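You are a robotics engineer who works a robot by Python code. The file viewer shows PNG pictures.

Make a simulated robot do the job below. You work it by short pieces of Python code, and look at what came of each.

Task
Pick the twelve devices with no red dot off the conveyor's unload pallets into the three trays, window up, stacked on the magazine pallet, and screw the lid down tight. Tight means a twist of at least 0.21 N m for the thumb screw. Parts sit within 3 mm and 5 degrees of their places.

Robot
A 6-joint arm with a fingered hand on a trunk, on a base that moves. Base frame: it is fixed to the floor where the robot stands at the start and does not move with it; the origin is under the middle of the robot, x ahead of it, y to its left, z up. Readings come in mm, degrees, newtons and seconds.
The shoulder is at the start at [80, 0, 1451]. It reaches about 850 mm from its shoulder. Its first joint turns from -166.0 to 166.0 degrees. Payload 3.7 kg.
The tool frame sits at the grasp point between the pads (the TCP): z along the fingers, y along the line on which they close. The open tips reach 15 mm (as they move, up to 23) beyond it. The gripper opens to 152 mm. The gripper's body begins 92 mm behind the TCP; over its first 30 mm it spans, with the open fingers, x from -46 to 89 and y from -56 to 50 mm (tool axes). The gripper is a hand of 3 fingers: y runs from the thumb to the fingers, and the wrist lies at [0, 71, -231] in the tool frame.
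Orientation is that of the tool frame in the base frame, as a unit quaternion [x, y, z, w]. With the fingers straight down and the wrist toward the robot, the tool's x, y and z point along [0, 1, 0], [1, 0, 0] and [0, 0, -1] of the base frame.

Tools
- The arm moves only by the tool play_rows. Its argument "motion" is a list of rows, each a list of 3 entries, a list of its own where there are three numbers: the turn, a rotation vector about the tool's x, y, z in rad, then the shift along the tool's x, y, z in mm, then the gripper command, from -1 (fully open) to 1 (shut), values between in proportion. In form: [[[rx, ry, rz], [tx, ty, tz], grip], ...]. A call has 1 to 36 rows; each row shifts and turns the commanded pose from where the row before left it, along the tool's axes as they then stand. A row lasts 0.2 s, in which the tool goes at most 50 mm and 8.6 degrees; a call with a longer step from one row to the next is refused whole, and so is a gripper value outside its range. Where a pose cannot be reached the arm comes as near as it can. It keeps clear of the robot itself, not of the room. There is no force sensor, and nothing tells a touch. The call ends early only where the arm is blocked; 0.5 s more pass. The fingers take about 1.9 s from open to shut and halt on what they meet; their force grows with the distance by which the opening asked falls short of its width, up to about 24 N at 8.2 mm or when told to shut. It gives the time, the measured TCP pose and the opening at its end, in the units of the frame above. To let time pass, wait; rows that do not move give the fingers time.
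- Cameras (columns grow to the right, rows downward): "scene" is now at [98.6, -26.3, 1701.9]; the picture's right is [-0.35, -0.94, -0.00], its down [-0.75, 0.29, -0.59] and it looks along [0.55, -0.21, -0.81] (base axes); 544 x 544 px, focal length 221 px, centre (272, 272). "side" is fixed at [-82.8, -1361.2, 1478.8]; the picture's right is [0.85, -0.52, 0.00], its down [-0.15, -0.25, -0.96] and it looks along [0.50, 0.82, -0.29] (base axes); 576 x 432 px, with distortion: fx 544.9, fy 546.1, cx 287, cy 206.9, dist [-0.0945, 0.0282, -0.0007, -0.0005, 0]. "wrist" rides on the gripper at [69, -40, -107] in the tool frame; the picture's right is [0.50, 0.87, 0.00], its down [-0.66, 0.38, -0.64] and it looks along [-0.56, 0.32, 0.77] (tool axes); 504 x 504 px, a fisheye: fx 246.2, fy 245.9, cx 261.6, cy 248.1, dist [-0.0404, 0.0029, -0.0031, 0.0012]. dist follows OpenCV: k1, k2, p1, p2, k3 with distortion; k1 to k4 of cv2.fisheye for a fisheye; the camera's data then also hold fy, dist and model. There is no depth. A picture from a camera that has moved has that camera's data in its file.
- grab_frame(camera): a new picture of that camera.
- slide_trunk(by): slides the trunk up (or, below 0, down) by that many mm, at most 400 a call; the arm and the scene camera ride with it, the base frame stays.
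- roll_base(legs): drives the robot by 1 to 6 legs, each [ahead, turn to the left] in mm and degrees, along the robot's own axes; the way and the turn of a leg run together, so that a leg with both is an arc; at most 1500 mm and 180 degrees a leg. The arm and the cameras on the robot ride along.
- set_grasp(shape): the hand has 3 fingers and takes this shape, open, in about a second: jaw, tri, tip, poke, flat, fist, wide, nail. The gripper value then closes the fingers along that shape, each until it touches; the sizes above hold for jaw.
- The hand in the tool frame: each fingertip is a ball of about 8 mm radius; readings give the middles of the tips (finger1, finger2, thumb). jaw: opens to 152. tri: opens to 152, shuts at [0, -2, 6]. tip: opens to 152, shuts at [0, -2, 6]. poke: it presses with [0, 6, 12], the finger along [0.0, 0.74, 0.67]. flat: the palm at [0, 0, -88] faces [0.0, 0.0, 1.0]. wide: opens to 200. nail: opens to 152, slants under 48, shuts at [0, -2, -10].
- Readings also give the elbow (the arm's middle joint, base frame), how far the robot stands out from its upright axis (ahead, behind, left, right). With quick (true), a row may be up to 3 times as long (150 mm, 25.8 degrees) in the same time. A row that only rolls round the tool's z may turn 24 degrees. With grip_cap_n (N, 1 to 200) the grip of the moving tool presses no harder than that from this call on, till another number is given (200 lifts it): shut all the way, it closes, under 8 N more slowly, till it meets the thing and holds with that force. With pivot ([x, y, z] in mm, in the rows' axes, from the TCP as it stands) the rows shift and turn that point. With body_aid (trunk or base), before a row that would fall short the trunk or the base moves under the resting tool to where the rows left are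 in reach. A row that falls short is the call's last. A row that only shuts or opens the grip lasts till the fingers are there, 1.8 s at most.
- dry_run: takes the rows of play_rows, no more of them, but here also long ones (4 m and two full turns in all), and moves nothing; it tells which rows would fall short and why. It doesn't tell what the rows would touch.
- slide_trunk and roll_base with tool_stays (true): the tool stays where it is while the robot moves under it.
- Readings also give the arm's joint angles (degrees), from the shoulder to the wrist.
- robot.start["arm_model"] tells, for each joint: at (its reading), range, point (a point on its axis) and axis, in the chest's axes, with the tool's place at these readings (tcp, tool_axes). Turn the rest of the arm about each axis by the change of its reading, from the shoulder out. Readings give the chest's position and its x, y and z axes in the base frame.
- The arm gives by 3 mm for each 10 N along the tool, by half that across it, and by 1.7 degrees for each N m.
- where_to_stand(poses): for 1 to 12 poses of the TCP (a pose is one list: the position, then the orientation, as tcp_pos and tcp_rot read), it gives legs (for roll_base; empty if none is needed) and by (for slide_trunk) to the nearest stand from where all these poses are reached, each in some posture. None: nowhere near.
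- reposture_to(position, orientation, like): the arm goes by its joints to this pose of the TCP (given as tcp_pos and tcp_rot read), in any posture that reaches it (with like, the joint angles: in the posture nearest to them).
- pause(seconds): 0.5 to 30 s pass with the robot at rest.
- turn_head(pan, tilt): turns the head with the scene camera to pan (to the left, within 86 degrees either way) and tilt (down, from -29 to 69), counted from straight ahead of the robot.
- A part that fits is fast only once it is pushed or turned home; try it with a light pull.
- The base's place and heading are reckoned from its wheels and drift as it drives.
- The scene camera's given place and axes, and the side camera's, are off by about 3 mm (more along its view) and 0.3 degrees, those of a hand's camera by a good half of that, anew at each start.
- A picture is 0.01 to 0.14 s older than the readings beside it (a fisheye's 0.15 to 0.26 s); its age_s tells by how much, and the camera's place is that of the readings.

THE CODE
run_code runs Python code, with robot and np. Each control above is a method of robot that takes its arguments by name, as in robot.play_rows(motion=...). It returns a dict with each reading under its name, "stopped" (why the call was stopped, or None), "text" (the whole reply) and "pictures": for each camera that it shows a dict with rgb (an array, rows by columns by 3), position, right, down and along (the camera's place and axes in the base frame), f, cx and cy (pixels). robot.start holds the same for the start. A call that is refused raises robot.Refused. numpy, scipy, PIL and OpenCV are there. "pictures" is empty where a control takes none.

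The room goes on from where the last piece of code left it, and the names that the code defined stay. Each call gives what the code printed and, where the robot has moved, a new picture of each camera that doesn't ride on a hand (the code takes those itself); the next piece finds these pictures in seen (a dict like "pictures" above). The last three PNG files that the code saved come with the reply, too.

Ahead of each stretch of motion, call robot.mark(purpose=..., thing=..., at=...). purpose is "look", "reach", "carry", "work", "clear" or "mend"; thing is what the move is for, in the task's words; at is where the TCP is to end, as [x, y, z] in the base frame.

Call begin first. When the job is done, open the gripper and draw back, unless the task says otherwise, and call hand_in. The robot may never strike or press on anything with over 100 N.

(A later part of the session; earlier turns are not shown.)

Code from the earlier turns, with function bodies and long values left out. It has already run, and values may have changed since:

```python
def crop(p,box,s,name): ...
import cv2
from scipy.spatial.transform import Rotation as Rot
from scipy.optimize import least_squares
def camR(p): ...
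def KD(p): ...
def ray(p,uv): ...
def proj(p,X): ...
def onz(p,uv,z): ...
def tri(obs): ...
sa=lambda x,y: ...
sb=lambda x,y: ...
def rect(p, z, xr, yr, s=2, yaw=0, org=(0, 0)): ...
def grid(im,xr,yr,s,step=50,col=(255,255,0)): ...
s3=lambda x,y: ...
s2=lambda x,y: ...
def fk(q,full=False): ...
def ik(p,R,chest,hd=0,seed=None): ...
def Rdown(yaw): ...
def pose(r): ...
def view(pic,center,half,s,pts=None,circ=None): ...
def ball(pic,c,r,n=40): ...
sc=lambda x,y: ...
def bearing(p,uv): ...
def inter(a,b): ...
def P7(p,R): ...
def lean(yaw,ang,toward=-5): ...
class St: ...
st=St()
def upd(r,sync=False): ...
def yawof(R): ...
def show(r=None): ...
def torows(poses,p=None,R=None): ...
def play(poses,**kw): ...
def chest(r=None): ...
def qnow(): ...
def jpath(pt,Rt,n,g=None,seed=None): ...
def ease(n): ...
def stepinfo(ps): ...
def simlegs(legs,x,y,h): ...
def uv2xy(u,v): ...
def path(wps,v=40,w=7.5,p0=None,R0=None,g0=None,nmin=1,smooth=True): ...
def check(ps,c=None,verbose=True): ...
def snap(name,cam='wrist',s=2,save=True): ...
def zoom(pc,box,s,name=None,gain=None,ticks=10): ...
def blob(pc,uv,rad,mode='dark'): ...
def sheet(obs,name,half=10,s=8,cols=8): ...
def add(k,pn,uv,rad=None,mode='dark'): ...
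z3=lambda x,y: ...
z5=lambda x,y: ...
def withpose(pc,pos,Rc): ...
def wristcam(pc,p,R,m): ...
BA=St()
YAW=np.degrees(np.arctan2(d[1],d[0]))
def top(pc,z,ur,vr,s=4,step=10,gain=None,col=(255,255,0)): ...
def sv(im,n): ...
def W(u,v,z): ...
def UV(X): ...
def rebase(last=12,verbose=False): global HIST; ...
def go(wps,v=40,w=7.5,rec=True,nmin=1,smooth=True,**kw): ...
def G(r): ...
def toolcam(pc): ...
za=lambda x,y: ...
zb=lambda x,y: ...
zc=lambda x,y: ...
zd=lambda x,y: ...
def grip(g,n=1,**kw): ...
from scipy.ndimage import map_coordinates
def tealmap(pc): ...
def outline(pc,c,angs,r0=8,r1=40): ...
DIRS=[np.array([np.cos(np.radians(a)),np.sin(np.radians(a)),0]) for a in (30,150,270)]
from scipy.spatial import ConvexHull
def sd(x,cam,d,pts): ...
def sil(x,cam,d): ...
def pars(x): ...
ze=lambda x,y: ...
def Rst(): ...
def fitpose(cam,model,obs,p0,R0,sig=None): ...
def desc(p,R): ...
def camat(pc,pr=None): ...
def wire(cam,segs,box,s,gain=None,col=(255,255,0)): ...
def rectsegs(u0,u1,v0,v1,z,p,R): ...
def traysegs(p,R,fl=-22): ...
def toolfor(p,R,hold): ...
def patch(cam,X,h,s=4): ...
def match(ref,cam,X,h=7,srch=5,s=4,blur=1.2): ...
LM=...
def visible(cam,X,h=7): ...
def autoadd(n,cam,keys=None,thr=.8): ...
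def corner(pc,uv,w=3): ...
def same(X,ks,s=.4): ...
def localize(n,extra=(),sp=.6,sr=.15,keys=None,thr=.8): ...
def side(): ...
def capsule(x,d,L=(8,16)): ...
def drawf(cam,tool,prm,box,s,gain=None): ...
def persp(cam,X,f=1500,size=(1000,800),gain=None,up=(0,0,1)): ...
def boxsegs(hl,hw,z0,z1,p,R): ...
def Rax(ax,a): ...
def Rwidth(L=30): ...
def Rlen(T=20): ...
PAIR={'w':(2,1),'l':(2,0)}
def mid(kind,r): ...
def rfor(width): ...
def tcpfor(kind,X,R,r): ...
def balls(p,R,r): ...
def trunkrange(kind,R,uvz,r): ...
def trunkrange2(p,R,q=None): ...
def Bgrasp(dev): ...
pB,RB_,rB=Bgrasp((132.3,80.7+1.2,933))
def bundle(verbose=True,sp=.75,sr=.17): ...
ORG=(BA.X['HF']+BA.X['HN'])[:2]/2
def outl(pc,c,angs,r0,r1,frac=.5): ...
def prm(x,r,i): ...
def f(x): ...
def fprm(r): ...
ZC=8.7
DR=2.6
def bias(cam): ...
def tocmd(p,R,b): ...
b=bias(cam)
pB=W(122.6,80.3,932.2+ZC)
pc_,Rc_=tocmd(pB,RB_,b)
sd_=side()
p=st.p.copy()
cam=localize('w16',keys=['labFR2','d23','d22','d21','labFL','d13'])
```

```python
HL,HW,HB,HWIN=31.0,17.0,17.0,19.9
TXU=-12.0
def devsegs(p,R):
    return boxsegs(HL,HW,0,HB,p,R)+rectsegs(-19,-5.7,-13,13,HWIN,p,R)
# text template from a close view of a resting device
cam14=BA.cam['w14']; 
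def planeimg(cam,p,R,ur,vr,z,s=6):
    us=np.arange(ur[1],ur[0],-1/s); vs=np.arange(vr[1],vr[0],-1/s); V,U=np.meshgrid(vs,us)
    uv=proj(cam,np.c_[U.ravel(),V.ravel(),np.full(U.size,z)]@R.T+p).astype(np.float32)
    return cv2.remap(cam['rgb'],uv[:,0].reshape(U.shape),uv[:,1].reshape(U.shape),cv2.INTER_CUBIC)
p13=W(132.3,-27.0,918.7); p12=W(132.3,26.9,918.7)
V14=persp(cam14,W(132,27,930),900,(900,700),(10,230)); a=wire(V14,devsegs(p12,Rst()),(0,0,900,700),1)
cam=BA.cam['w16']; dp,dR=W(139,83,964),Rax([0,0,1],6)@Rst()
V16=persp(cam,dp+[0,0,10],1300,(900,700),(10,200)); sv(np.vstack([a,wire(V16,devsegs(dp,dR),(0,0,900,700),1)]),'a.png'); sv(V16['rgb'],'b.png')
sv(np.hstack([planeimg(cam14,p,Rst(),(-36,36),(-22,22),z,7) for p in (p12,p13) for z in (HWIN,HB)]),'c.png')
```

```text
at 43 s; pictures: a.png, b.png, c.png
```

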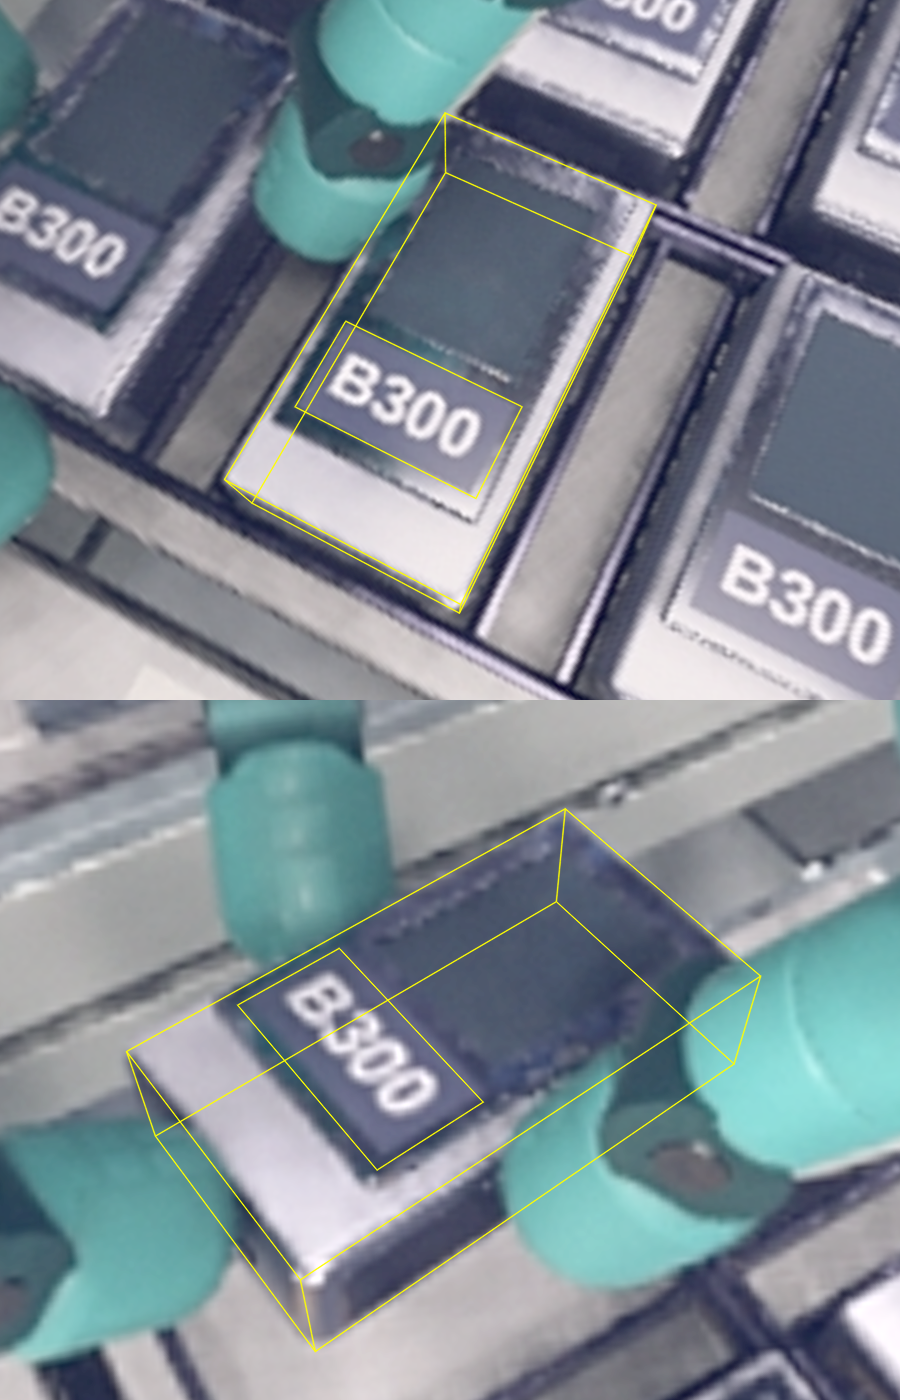

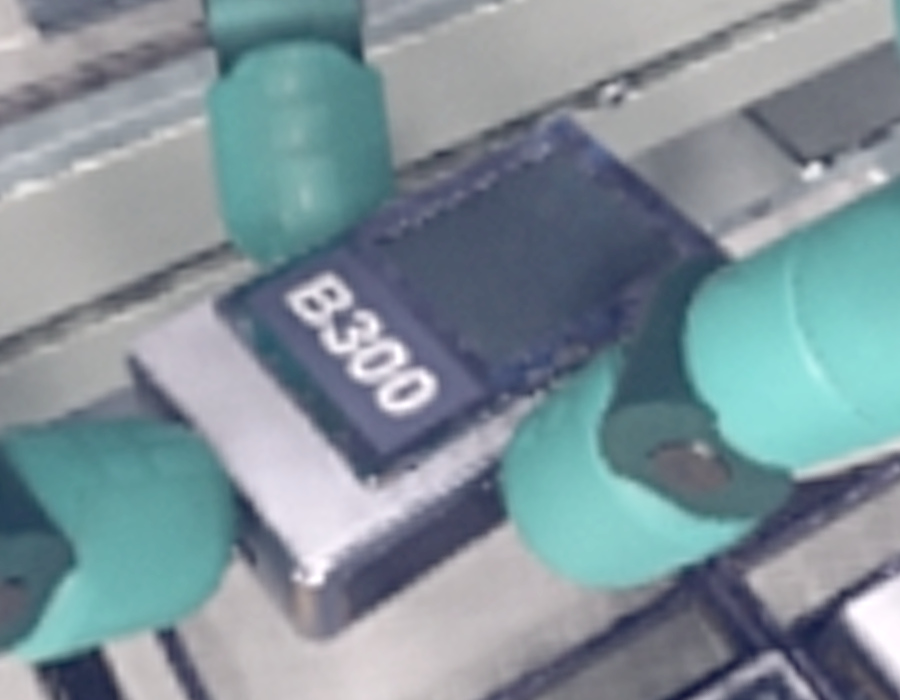

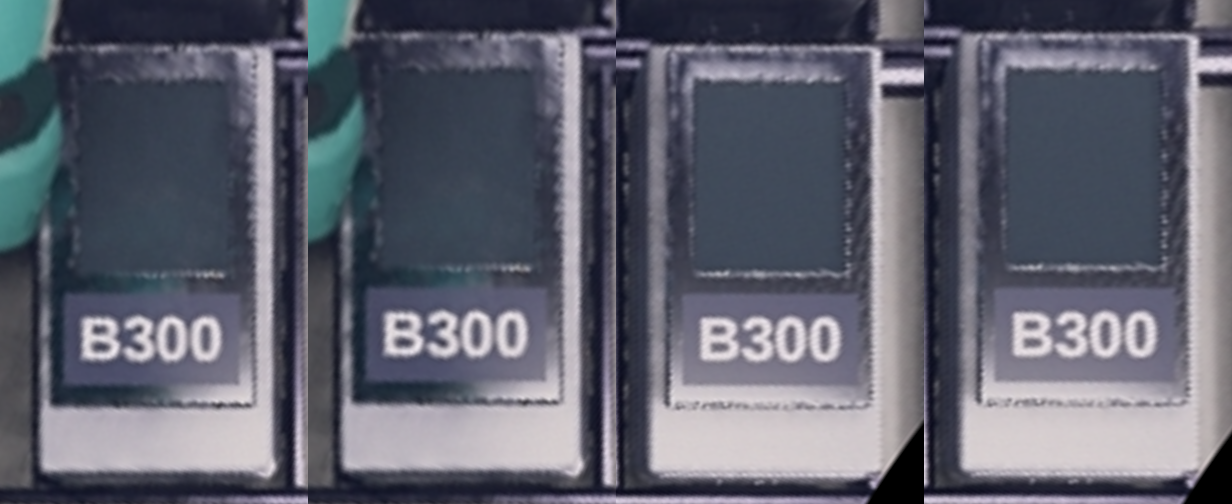

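```python
p13=W(132.1,-27.0,918.7)
def gray(im): return im.astype(np.float32).mean(2)
TPL=[(vc,cv2.GaussianBlur(gray(planeimg(cam14,p13,Rst(),(TXU-5,TXU+5),(vc-6,vc+6),HWIN,6)),(0,0),1.8)) for vc in (5.6,-5.6)]
def rbox(hl,hw,z0,z1,rad):
    d=np.random.RandomState(0).randn(600,3); d=np.vstack([d/np.linalg.norm(d,axis=1,keepdims=True),np.eye(3),-np.eye(3)])
    c=np.array([[a*(hl-rad),b*(hw-rad),z] for a in(1,-1) for b in(1,-1) for z in(z0+rad,z1-rad)])
    P_=(c[:,None]+rad*d).reshape(-1,3); return P_[ConvexHull(P_).vertices]
DEVP=np.vstack([rbox(31.3,17.1,0,17.3,1.8),[[u,v,HWIN] for u in(-21.3,29.4) for v in(14.3,-14.3)]])
def textpts(cam,p,R,srch=4):
    out=[]
    for vc,t in TPL:
        b=cv2.GaussianBlur(gray(planeimg(cam,p,R,(TXU-5-srch,TXU+5+srch),(vc-6-srch,vc+6+srch),HWIN,6)),(0,0),1.2)
        m=cv2.matchTemplate(b,t,cv2.TM_CCOEFF_NORMED); i,j=np.unravel_index(m.argmax(),m.shape)
        if m[i,j]<.6 or not(0<i<m.shape[0]-1 and 0<j<m.shape[1]-1): continue
        di=.5*(m[i-1,j]-m[i+1,j])/(m[i-1,j]-2*m[i,j]+m[i+1,j]); dj=.5*(m[i,j-1]-m[i,j+1])/(m[i,j-1]-2*m[i,j]+m[i,j+1])
        out.append((np.array([TXU,vc,HWIN]),proj(cam,p+R@np.array([TXU+srch-(i+di)/6,vc+srch-(j+dj)/6,HWIN]))[0],m[i,j]))
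    return out
def silpts(cam,p,R,P_=None):
    P_=DEVP if P_ is None else P_; c=R.T@(cam['position']-p); a=(np.array([0,0,9.])-c);a/=np.linalg.norm(a); e1=np.cross(a,[1,0,0.3]);e1/=np.linalg.norm(e1);e2=np.cross(a,e1)
    d=P_-c; h=ConvexHull(np.c_[d@e1,d@e2]/(d@a)[:,None]); V=P_[h.vertices]; out=[]
    for A_,B_ in zip(V,np.roll(V,-1,0)):
        L=np.linalg.norm(B_-A_)
        if L>8:
            for s in np.arange(1.5,L-1,1.5): out.append((A_+(B_-A_)*s/L,(B_-A_)/L))
    return out
def edgeobs(cam,p,R,pts,rng=2.5,mask=None):
    im=cv2.GaussianBlur(cam['rgb'].astype(np.float32),(0,0),.7); out=[]; ss=np.arange(-rng-1,rng+1.01,.25)
    for X,t in pts:
        u=proj(cam,[p+R@X,p+R@(X+t)]); d=u[1]-u[0]; d/=np.linalg.norm(d); n=np.array([-d[1],d[0]])
        if mask is not None and mask[int(np.clip(u[0,1],0,mask.shape[0]-1)),int(np.clip(u[0,0],0,mask.shape[1]-1))]: continue
        Pq=u[0]+ss[:,None,None]*n+np.array([-1,0,1])[None,:,None]*d
        v=np.stack([map_coordinates(im[...,c],[Pq[...,1],Pq[...,0]],order=1).mean(1) for c in range(3)],1)
        g=np.linalg.norm(v[6:]-v[:-6],axis=1); s=ss[3:-3]; gw=g*np.exp(-(s/(1.6*rng))**2); i=gw.argmax()
        if 0<i<len(g)-1 and g[i]>9: out.append((X,u[0]+s[i]*n,n))
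    return out
def fingermask(pc):
    m=(tealmap(pc)>.13).astype(np.uint8); m=cv2.morphologyEx(m,cv2.MORPH_OPEN,np.ones((5,5),np.uint8)); g=pc['rgb'].astype(int)
    m=m&(g[...,1]>=g[...,2]-3); m=cv2.morphologyEx(m.astype(np.uint8),cv2.MORPH_OPEN,np.ones((3,3),np.uint8)); return cv2.dilate(m,np.ones((9,9),np.uint8))>0
def fitdev(cam,p,R,sig=(5,5,3,6,6,8),name=None,verbose=True):
    p0,R0=p.copy(),R.copy(); mask=fingermask(cam); x=np.zeros(6); C=np.array([0,0,13.])
    def mk(x): Rn=Rot.from_rotvec(Rst()@np.radians(x[3:])).as_matrix()@R0; return p0+R0@C+Rst()@x[:3]-Rn@C,Rn
    for it,rng in enumerate((0,3,2.5,2,1.5,1.5)):
        p,R=mk(x); T=textpts(cam,p,R,9 if it==0 else 2.5)
        E=edgeobs(cam,p,R,silpts(cam,p,R),rng,mask) if rng else []
        if it==0 and len(T)==2 and abs(np.linalg.norm(T[0][1]-T[1][1])/np.linalg.norm(np.diff(proj(cam,[p+R@t[0] for t in T]),axis=0))-1)>.25: T=[max(T,key=lambda t:t[2])]
        def f(x):
            p,R=mk(x); out=[x/np.array(sig)*(1 if rng else [1,1,4,4,4,1])]
            if T: out.append((proj(cam,np.array([t[0] for t in T])@R.T+p)-np.array([t[1] for t in T])).ravel()/.2)
            if E: out.append(((proj(cam,np.array([e[0] for e in E])@R.T+p)-np.array([e[1] for e in E]))*np.array([e[2] for e in E])).sum(1)/.9)
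            return np.concatenate(out)
        r=least_squares(f,x,loss='soft_l1',f_scale=1.); x=r.x
    p,R=mk(x)
    if verbose: print('dev',desc(p,R),'text',[round(float(t[2]),2) for t in T],'edges',len(E),'res %.2f'%np.abs(r.fun[6:]).mean(),'sd',np.sqrt(np.diag(np.linalg.inv(r.jac.T@r.jac))))
    if name:
        V=persp(cam,p+R@C,1100,(800,640),(10,210)); im=wire(V,devsegs(p,R),(0,0,800,640),1)
        for e in E:
            u=proj(V,cam['position']+100*ray(cam,e[1])[0])[0]; cv2.circle(im,(int(u[0]),int(u[1])),2,(255,0,0),-1)
        sv(im,name)
    return p,R
for pp in (p12,p13,W(205.8,-26.8,918.7)): fitdev(cam14,pp,Rst())
fitdev(BA.cam['w13'],W(132.3,80.7,918.7),Rst(),name='b.png')
dp,dR=fitdev(BA.cam['w16'],dp,dR,name='a.png')
```

```text
dev uvz [133.48  27.6  917.83] rot(u,v,z) [ 0.19 -2.74 -0.38] text [0.98, 0.98] edges 111 res 0.23 sd [0.09 0.07 0.27 0.44 0.34 0.18]
dev uvz [132.11 -25.27 919.56] rot(u,v,z) [ 3.78 -0.53  0.8 ] text [0.99, 0.99] edges 115 res 0.36 sd [0.08 0.09 0.24 0.51 0.3  0.23]
dev uvz [202.4  -25.44 923.59] rot(u,v,z) [ 0.68 -2.12  0.23] text [0.95, 0.96] edges 124 res 0.30 sd [0.31 0.15 0.35 0.58 0.38 0.28]
dev uvz [133.45  81.56 918.13] rot(u,v,z) [-0.82 -2.54 -1.63] text [0.95, 0.96] edges 80 res 0.25 sd [0.14 0.32 0.48 0.68 0.45 0.38]
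dev uvz [136.83  83.35 966.26] rot(u,v,z) [ 2.47  5.43 11.89] text [0.92, 0.94] edges 64 res 0.68 sd [0.21 0.35 0.45 0.87 0.69 0.51]
at 43 s; pictures: b.png, a.png
```

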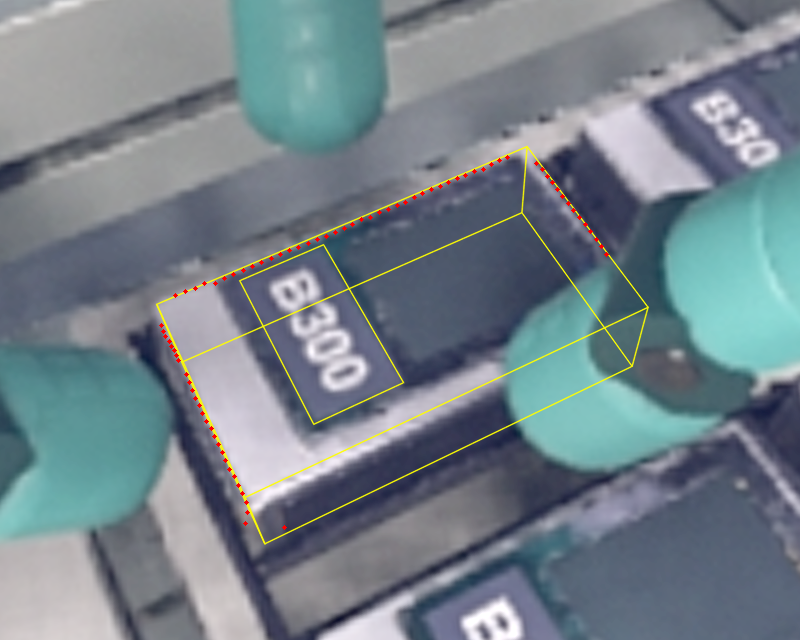

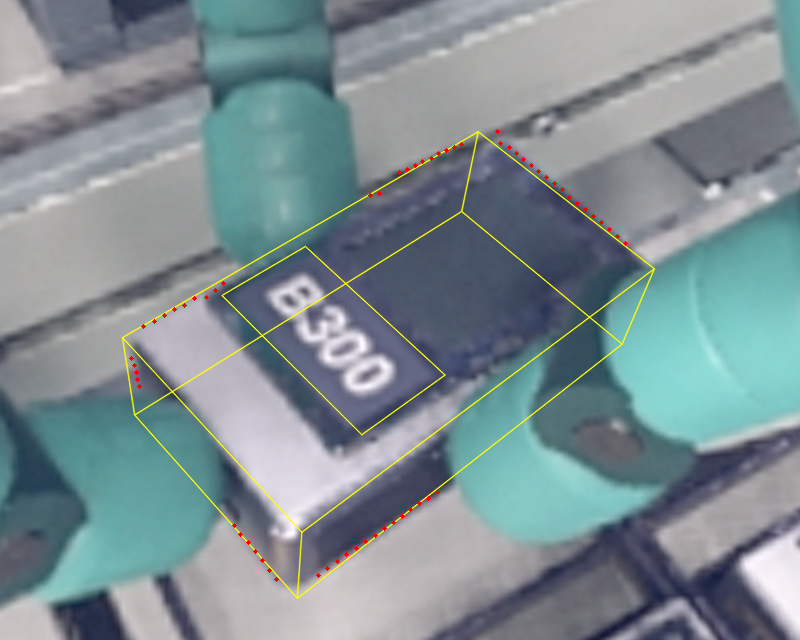

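```python
def gridpts(u0,u1,v0,v1,z,s=.6):
    U,V=np.meshgrid(np.arange(u0,u1+1e-6,s),np.arange(v0,v1+1e-6,s)); return np.c_[U.ravel(),V.ravel(),np.full(U.size,z)]
TEXT=gridpts(-17,-7,-11.5,11.5,HWIN,.4)
def samp(img,cam,X): 
    uv=proj(cam,X); return map_coordinates(img,[uv[:,1],uv[:,0]],order=1,mode='nearest')
def nrm(v): return (v-v.mean())/(v.std()+1e-6)
TREF=nrm(samp(cv2.GaussianBlur(gray(cam14['rgb']),(0,0),.9),cam14,TEXT@Rst().T+p13))
def restpose(cam,p,R=None,srch=6):
    R=Rst() if R is None else R; T=textpts(cam,p,R,srch); z=p[2]
    if T:
        t=max(T,key=lambda t:t[2]); p=onz(cam,t[1],z+HWIN)[0]-R@t[0]
    img=cv2.GaussianBlur(gray(cam['rgb']),(0,0),.7); C=np.array([TXU,0,0]); ok=samp(fingermask(cam).astype(np.float32),cam,TEXT@R.T+p)<.5
    if ok.mean()<.4: ok[:]=True
    def mk(x): Rn=Rot.from_euler('z',x[2],degrees=True).as_matrix()@R; return p+R@C-Rn@C+[x[0],x[1],0],Rn
    def f(x): pp,Rn=mk(x); return nrm(samp(img,cam,TEXT[ok]@Rn.T+pp))-nrm(TREF[ok])
    r=least_squares(f,np.zeros(3),diff_step=None,x_scale=[.2,.2,1],jac=lambda x:np.stack([(f(x+d)-f(x-d))/(2*d.sum()) for d in np.diag([.1,.1,.5])],1))
    pp,Rn=mk(r.x); print('rest',desc(pp,Rn),'ncc %.2f'%(1-(r.fun**2).mean()/2),'seen %.2f'%ok.mean()); return pp,Rn
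def surf(cam,p,R):
    c=R.T@(cam['position']-p)
    P_=[gridpts(-20.5,30.3,-14.8,14.8,HWIN,.7),gridpts(-32.3,-21,-18,18,17,.6),gridpts(-21,31,14.8,18,17,.7),gridpts(-21,31,-18,-14.8,17,.7)]
    for s in(1,-1):
        if s*c[1]>30: g=gridpts(-31,31,4,16,0,.9); P_.append(np.c_[g[:,0],np.full(len(g),s*17.),g[:,1]])
        if s*c[0]>45: g=gridpts(4,16,-17,17,0,.9); P_.append(np.c_[np.full(len(g),s*31.),g[:,1],g[:,0]])
    return np.vstack(P_)
def hp(cam,s): g=np.log(gray(cam['rgb'])+20); return cv2.GaussianBlur(g,(0,0),s)-cv2.GaussianBlur(g,(0,0),s*3+1)
def track(camA,poseA,camB,init=None,sig=(4,4,2,4,4,6),name=None):
    pA,RA=poseA; tA,tB=camA['tool'],camB['tool']
    if init is None: D=tB[1]@tA[1].T; init=(tB[0]+D@(pA-tA[0]),D@RA)
    p0,R0=init; C=np.array([0,0,13.]); P_=surf(camA,pA,RA); mA=fingermask(camA).astype(np.float32); mB=fingermask(camB).astype(np.float32)
    def mk(x): Rn=Rot.from_rotvec(Rst()@np.radians(x[3:])).as_matrix()@R0; return p0+R0@C+Rst()@x[:3]-Rn@C,Rn
    x=np.zeros(6); T=textpts(camB,p0,R0,9)
    if T:
        if len(T)==2 and abs(np.linalg.norm(T[0][1]-T[1][1])/np.linalg.norm(np.diff(proj(camB,[p0+R0@t[0] for t in T]),axis=0))-1)>.25: T=[max(T,key=lambda t:t[2])]
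        g=lambda x:np.r_[x/np.array(sig)*[1,1,4,4,4,1],(proj(camB,np.array([t[0] for t in T])@mk(x)[1].T+mk(x)[0])-np.array([t[1] for t in T])).ravel()/.3]
        x=least_squares(g,x).x
    for s in (2.2,1.4,.9):
        a=hp(camA,s);b=hp(camB,s); p,R=mk(x); ok=(samp(mA,camA,P_@RA.T+pA)<.3)&(samp(mB,camB,P_@R.T+p)<.3); Q=P_[ok]; va=samp(a,camA,Q@RA.T+pA); sc=va.std()
        def f(x): p,R=mk(x); return np.r_[x/np.array(sig)*2,(samp(b,camB,Q@R.T+p)-va)/(sc*.5)]
        r=least_squares(f,x,loss='cauchy',jac=lambda x:np.stack([(f(x+d)-f(x-d))/(2*d.sum()) for d in np.diag([.1,.1,.1,.3,.3,.3])],1),max_nfev=40); x=r.x
    p,R=mk(x); print('held',desc(p,R),'moved in hand',x,'ncc %.2f'%np.corrcoef(samp(b,camB,Q@R.T+p),va)[0,1])
    if name:
        ims=[wire(persp(c,pp+RR@C,950,(640,560),(10,210)),devsegs(pp,RR),(0,0,640,560),1) for c,pp,RR in((camA,pA,RA),(camB,p,R))]; sv(np.hstack(ims),name)
    return p,R
for n in ['w13','w14','w15']: pa=restpose(BA.cam[n],W(132.3,80.7,918.7))
track(BA.cam['w13'],restpose(BA.cam['w13'],W(132.3,80.7,918.7)),BA.cam['w15'],init=pa)
dp,dR=track(BA.cam['w15'],pa,BA.cam['w16'],name='a.png')
print(UV(np.array(st.r['fingertips'])@BA.cam['w16']['tool'][1].T+BA.cam['w16']['tool'][0]))
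```

```text
rest uvz [132.3   81.51 918.7 ] rot(u,v,z) [0.   0.   0.06] ncc 0.95 seen 1.00
rest uvz [132.29  81.63 918.7 ] rot(u,v,z) [ 0.    0.   -0.09] ncc 0.95 seen 1.00
rest uvz [133.04  82.7  918.7 ] rot(u,v,z) [0.   0.   0.12] ncc 0.95 seen 1.00
rest uvz [132.3   81.51 918.7 ] rot(u,v,z) [0.   0.   0.06] ncc 0.95 seen 1.00
held uvz [133.22  83.35 918.13] rot(u,v,z) [ 0.73 -0.15  0.12] moved in hand [ 0.15  0.49 -0.57  0.73 -0.15 -0.  ] ncc 0.92
held uvz [139.5   84.53 962.75] rot(u,v,z) [0.51 2.1  6.24] moved in hand [ 5.75  1.24 -2.02  0.43  2.27  6.18] ncc 0.83
[[102.55  78.46 982.35]
 [134.03 105.75 981.  ]
 [139.68  60.86 981.95]]
at 43 s; pictures: a.png
```

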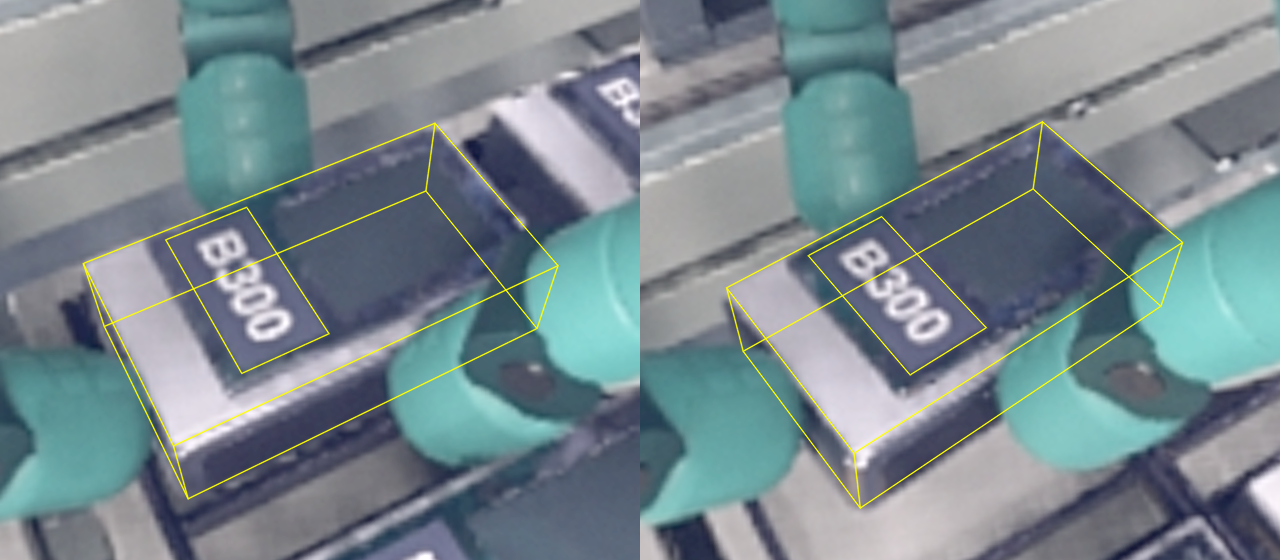

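```python
def holdof(cam,p,R): t=cam['tool']; return t[1].T@(p-t[0]),t[1].T@R
FLOOR=[934.0,960.5,987.0]
hold=holdof(BA.cam['w16'],dp,dR); b=bias(BA.cam['w16']); b=(b[0]*.5,b[1])
def place_cmd(u,v,z,yaw,hold,b): return tocmd(*toolfor(W(u,v,z),Rax([0,0,1],yaw)@Rst(),hold),b)
pt,Rt=place_cmd(0,94.8,FLOOR[0]+8,1.5,hold,b)
go([(np.r_[(st.p*.3+pt*.7)[:2],st.p[2]+3],Rt,None),(pt+[0,0,19],Rt,None),(pt,Rt,None)],v=[35,20,10]); snap('w17')
cam=localize('w17',keys=['labFR','labFR2','labNR','d23','d22','d21','labFL','d13'])
A17=track(BA.cam['w16'],(dp,dR),cam,name='a.png')
sv(top(cam,934,(-70,70),(-10,140),7,gain=(20,180)),'b.png')
```

```text
rows 9 maxerr 0.0 qmin [ -31.   -2.    0.  100.  -46. -111. -119.] qmax [ -19.   16.    0.  122.  -39.  -99. -108.] lowest elbow [ 182. -361. 1109.]
t 45.0 tcp [ 446.3 -310.1  965.9] yaw 118.1 z [ 0.03 -0.01 -1.  ] err [0.51 1.44 0.7 ] [0.16 0.2  0.04] gap 40.9 stop None
  q [-31.0, -1.8, 0.0, 118.6, -44.3, -108.3, -107.9] chest [81.9, -367.4, 1450.9] tips [[20.6, 11.5, 5.4], [-23.0, 14.6, 5.3], [-0.1, -26.1, 4.6]]
w17 loc [-0.17 -0.14 -0.08 -0.02  0.04 -0.03] [('d13', 0.1), ('d23', 0.1), ('d22', 0.1), ('d21', 0.1)] tool-cmd [0.34 1.31 0.62] [0.14 0.25 0.01]
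held uvz [ -0.32  95.53 943.01] rot(u,v,z) [ 0.08 -0.55  2.07] moved in hand [-0.38 -0.08  0.46  0.13 -0.71  0.47] ncc 0.88
at 45 s; pictures: scene, side, w17.png, a.png, b.png
```

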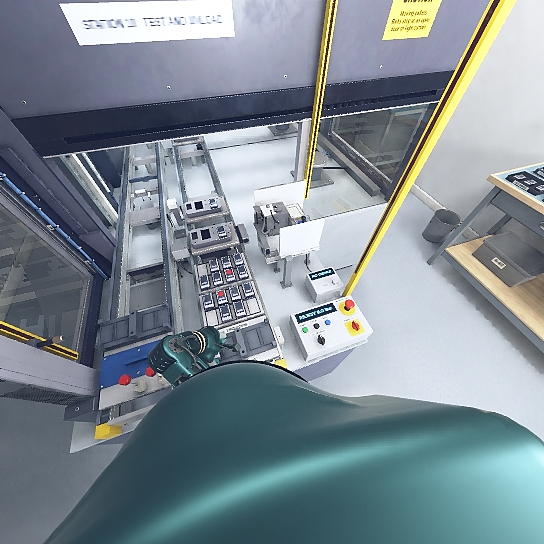

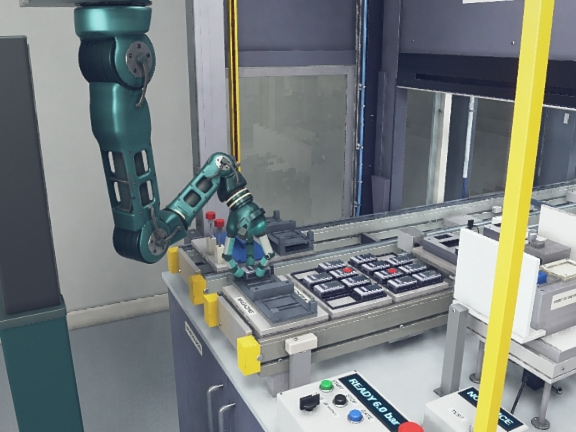

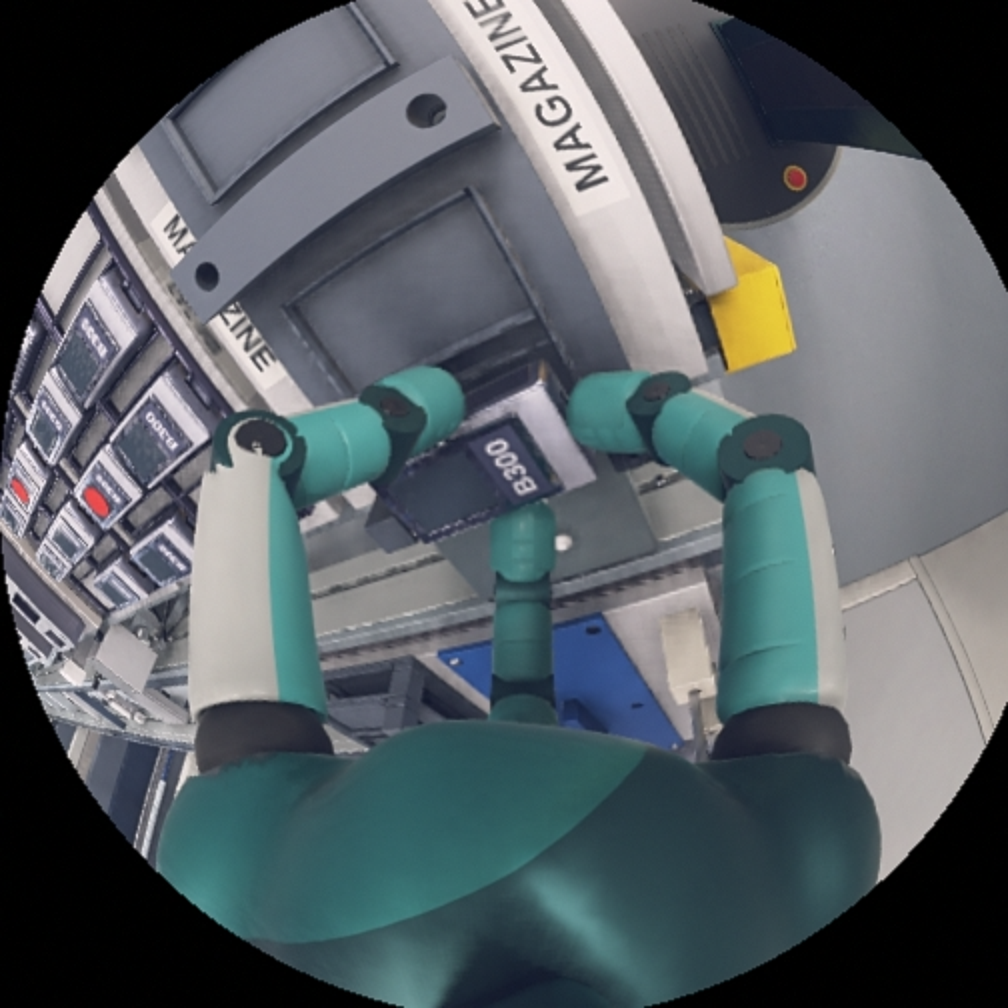

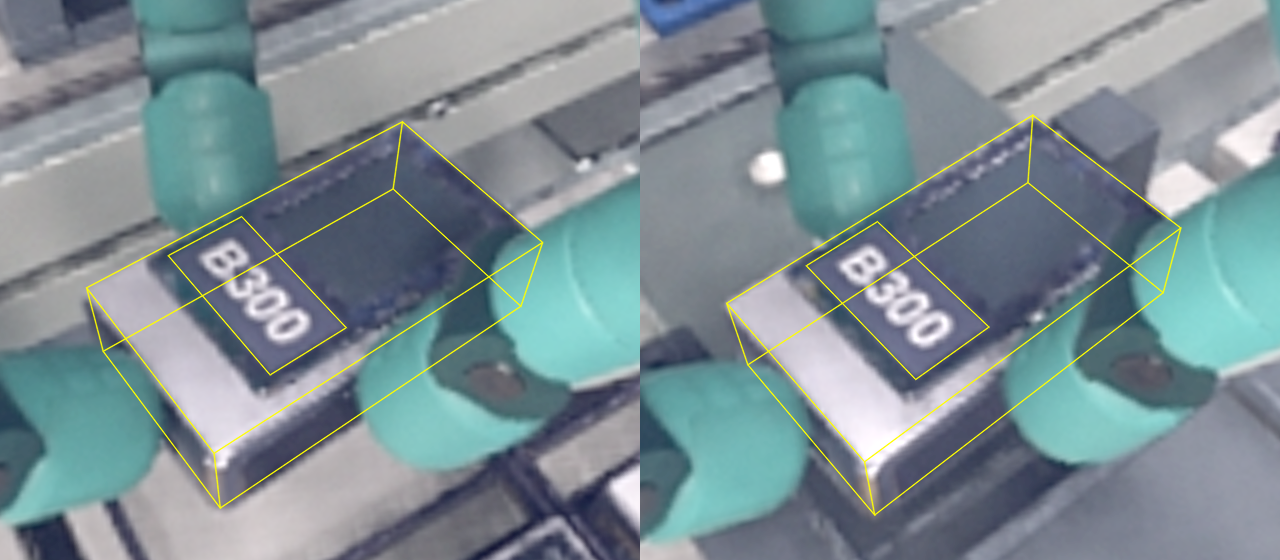

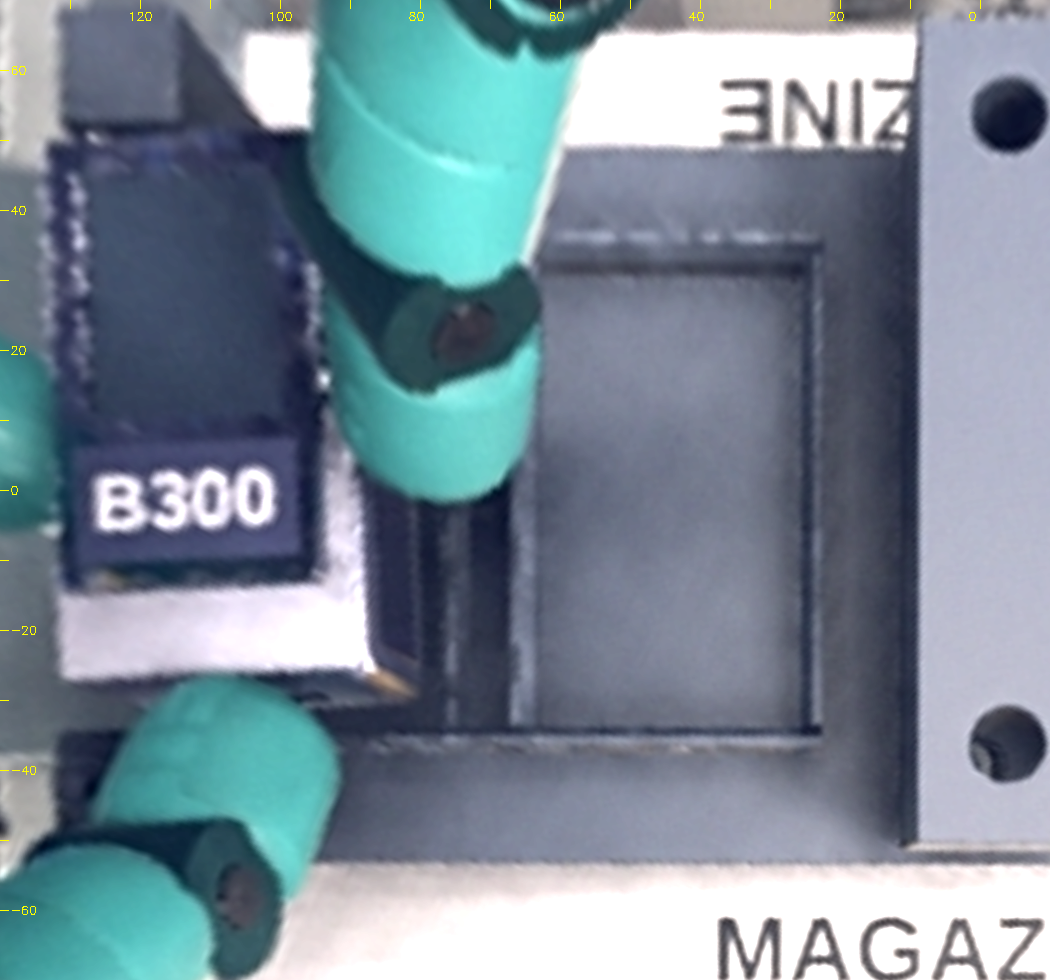

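```python
def barholes(cam,ztop,show=None):
    im=gray(rect(cam,ztop,(-52,52),(-12,12),6,YAW,ORG)); out={}
    for k,u in (('TF',38.1),('TN',-38.1)):
        if not visible(cam,W(u,0,ztop),4): continue
        t=np.ones((72,72),np.float32); cv2.circle(t,(36,36),26,0,-1); t=cv2.GaussianBlur(t,(0,0),2)
        g=gray(rect(cam,ztop,(u-10,u+10),(-10,10),6,YAW,ORG)); m=cv2.matchTemplate(cv2.GaussianBlur(g,(0,0),1.5),t,cv2.TM_CCOEFF_NORMED); i,j=np.unravel_index(m.argmax(),m.shape)
        if m[i,j]>.6: out[k]=np.array([u+10-(i+36)/6,10-(j+36)/6,m[i,j]])
    return out
for n in ['w13','w14','w16','w17']: print(n,barholes(BA.cam[n],955.8))
sv(np.hstack([top(BA.cam[n],955.8,(-60,60),(-20,125),4,gain=(20,180)) for n in ('w16','w17')]),'a.png')
```

```text
w13 {'TF': array([37.93, -0.33,  0.98])}
w14 {}
w16 {'TF': array([37.43, -0.33,  0.98])}
w17 {'TF': array([36.27,  0.17,  0.98]), 'TN': array([-39.43,   0.33,   0.97])}
at 45 s; pictures: a.png
```

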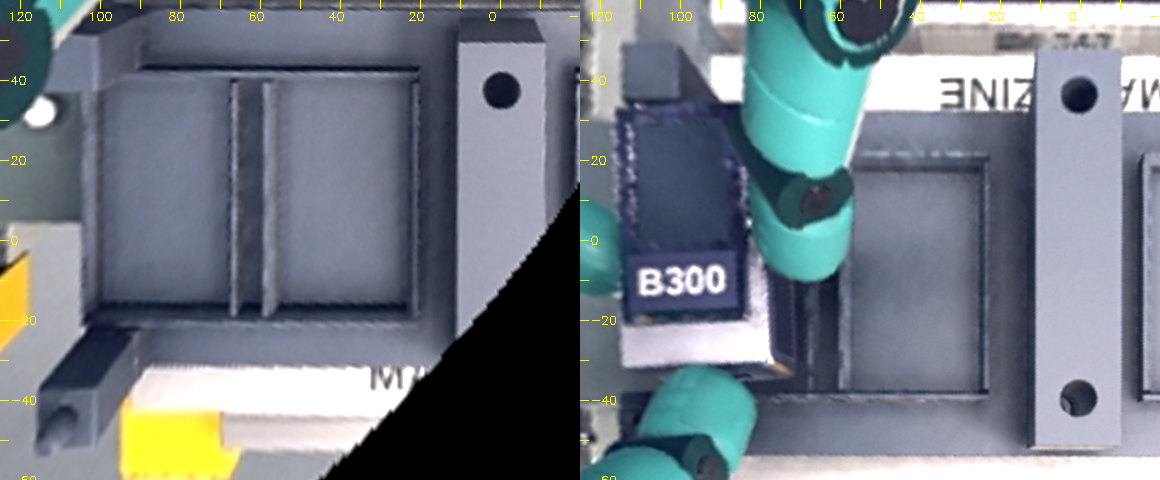

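```python
hold=holdof(cam,*A17); b=bias(cam)
pt,Rt=place_cmd(-1.5,95.3,933.3,1.4,hold,b)
play([(pt+[0,0,d],Rt,st.g) for d in (7.5,5,2.7,1,0)]); show(); snap('w18',save=False)
cam=localize('w18',keys=['labFR','labFR2','labNR','d23','d22','d21','labFL','d13'])
A18=track(BA.cam['w17'],A17,cam,name='a.png'); print(barholes(cam,955.5))
sv(top(cam,937,(-70,70),(-10,140),7,gain=(20,180)),'b.png')
```

```text
t 46.5 tcp [ 446.1 -310.3  958.3] yaw 117.5 z [ 0.02 -0.02 -1.  ] err [1.29 1.16 2.65] [-0.07  0.28  0.11] gap 40.8 stop None
  q [-31.1, -1.9, 0.0, 116.6, -44.0, -107.6, -106.4] chest [82.2, -367.1, 1450.9] tips [[20.5, 12.2, 5.2], [-22.8, 13.0, 4.6], [-0.1, -26.1, 4.6]]
w18 loc [-0.34  0.82 -1.06  0.09  0.17  0.09] [('d13', 0.1), ('d23', 0.0), ('d22', 0.1), ('d21', 0.1)] tool-cmd [0.94 1.98 1.59] [0.02 0.46 0.2 ]
held uvz [ -1.23  95.95 934.15] rot(u,v,z) [-0.21  1.97  1.24] moved in hand [ 0.22 -0.05 -0.06 -0.09  1.77 -0.36] ncc 0.93
{'TF': array([36.77,  0.  ,  0.98]), 'TN': array([-39.43,   0.17,   0.97])}
at 46 s; pictures: scene, side, a.png, b.png
```

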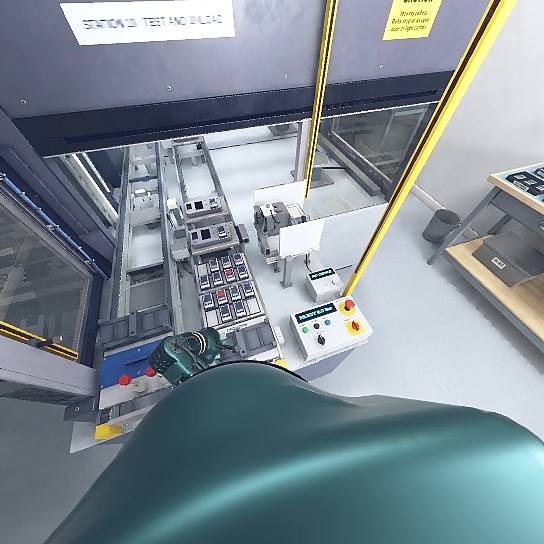

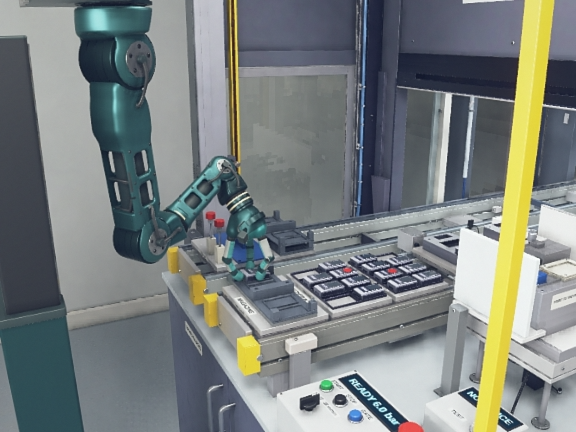

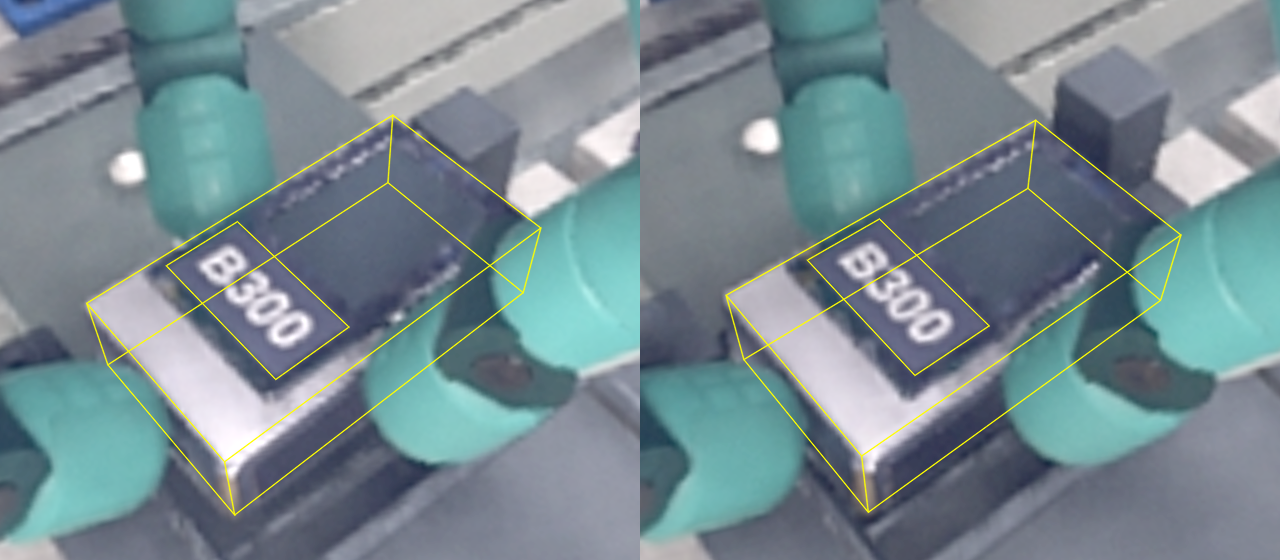

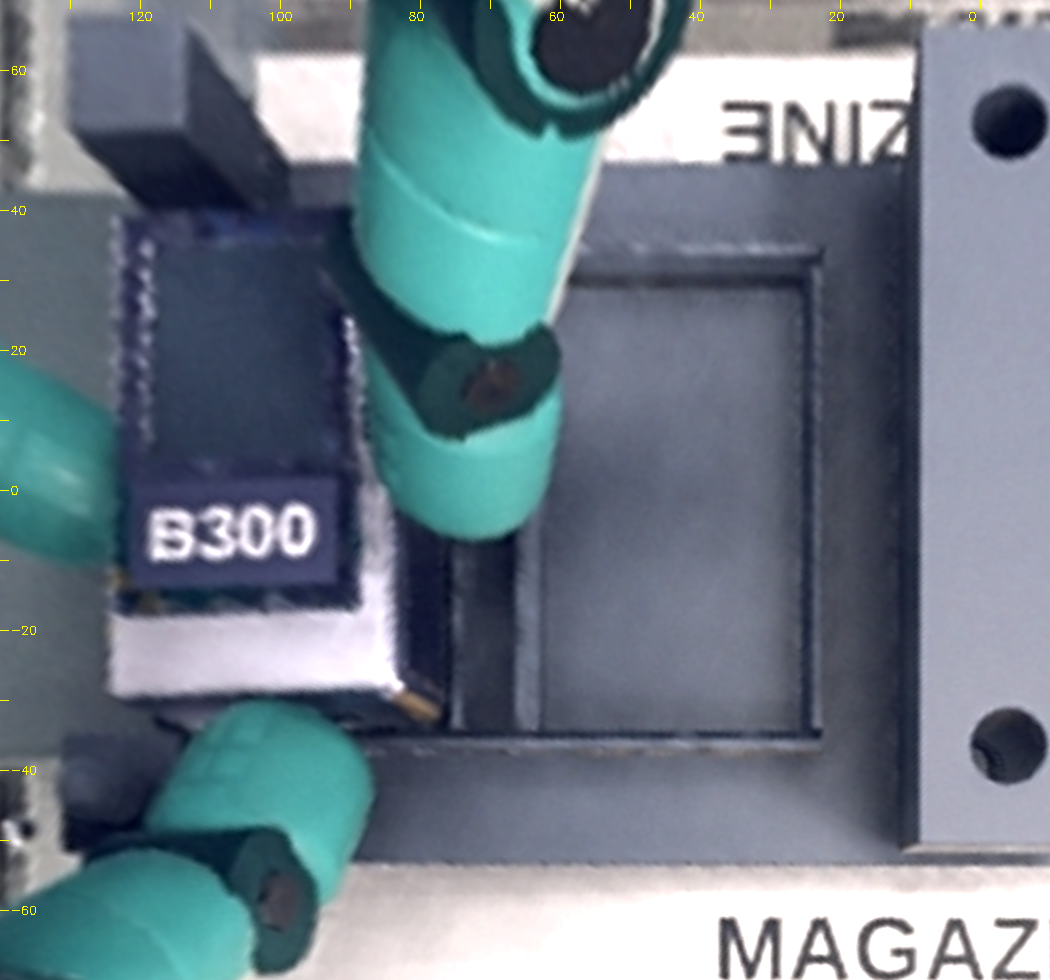

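```python
LM.pop('d11'); LM.pop('d12')
RL=44.5
def mid(kind,r): a,b=PAIR[kind]; return (DIRS[a]+DIRS[b])/2*(r+DR)+[0,0,ZC+.03*(r-35)]
def balls(p,R,r): return np.array([p+R@(d*(r+DR)+[0,0,ZC+.03*(r-35)]) for d in DIRS])
robot.mark(purpose='clear',thing='device',at=(st.p+[0,0,30]).tolist())
grip(G(32.5))
R=Rlen(); pg=tcpfor('l',W(205.9,81,933.2),R,RL)
robot.mark(purpose='reach',thing='device',at=pg.tolist())
p=st.p.copy()
go([(p+[0,0,12],None,None),(p+[0,0,34],None,None),((p+pg)/2+[0,0,50],Rlen(10)@Rot.from_euler('z',12,degrees=True).as_matrix(),G(46)),(pg+[0,0,36],R,G(48.7)),(pg+[0,0,21],R,None)],v=[8,20,40,35,12]); snap('w19')
cam=localize('w19',extra=[('R2',12,'red')]); print(barholes(cam,955.5))
d0=restpose(cam,W(205.9,81,918.7)); print(UV(balls(*cam['tool'],48.7)))
```

```text
t 47.5 tcp [ 445.6 -311.6  957.5] yaw 117.5 z [ 0.02 -0.02 -1.  ] err [ 0.79 -0.14  1.85] [-0.1   0.4   0.11] gap 46.7 stop None
  q [-31.2, -2.0, 0.0, 116.5, -44.0, -107.7, -106.3] chest [82.0, -367.3, 1450.9] tips [[22.8, 11.8, 5.0], [-27.4, 15.4, 4.3], [0.0, -30.2, 5.0]]
rows 13 maxerr 0.0 qmin [ -31.   -2.    0.   80.  -45. -112. -138.] qmax [  -5.   26.    0.  123.   -6.  -73. -106.] lowest elbow [ 182. -362. 1109.]
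t 50.6 tcp [ 668.5 -325.2  971. ] yaw 146.2 z [ 0.03  0.34 -0.94] err [-0.2  -1.05  0.3 ] [-0.27  0.2  -0.09] gap 80.5 stop None
  q [-4.7, 26.0, 0.0, 80.5, -6.3, -73.4, -137.4] chest [82.2, -367.4, 1450.9] tips [[42.4, 24.9, 6.2], [-42.0, 24.6, 6.3], [-0.5, -48.3, 6.2]]
w19 loc [ 1.73  1.58 -1.2   0.17  0.16  0.17] [('d22', 0.2), ('d21', 0.1), ('labFL', 0.2), ('R2', 0.4)] tool-cmd [ 1.53  0.53 -0.9 ] [-0.1   0.36  0.08]
{}
rest uvz [205.86  81.41 918.7 ] rot(u,v,z) [ 0.    0.   -0.23] ncc 0.96 seen 1.00
[[162.87  79.63 952.78]
 [207.36 152.06 978.66]
 [251.73  79.76 952.24]]
at 51 s; pictures: scene, side, w19.png
```

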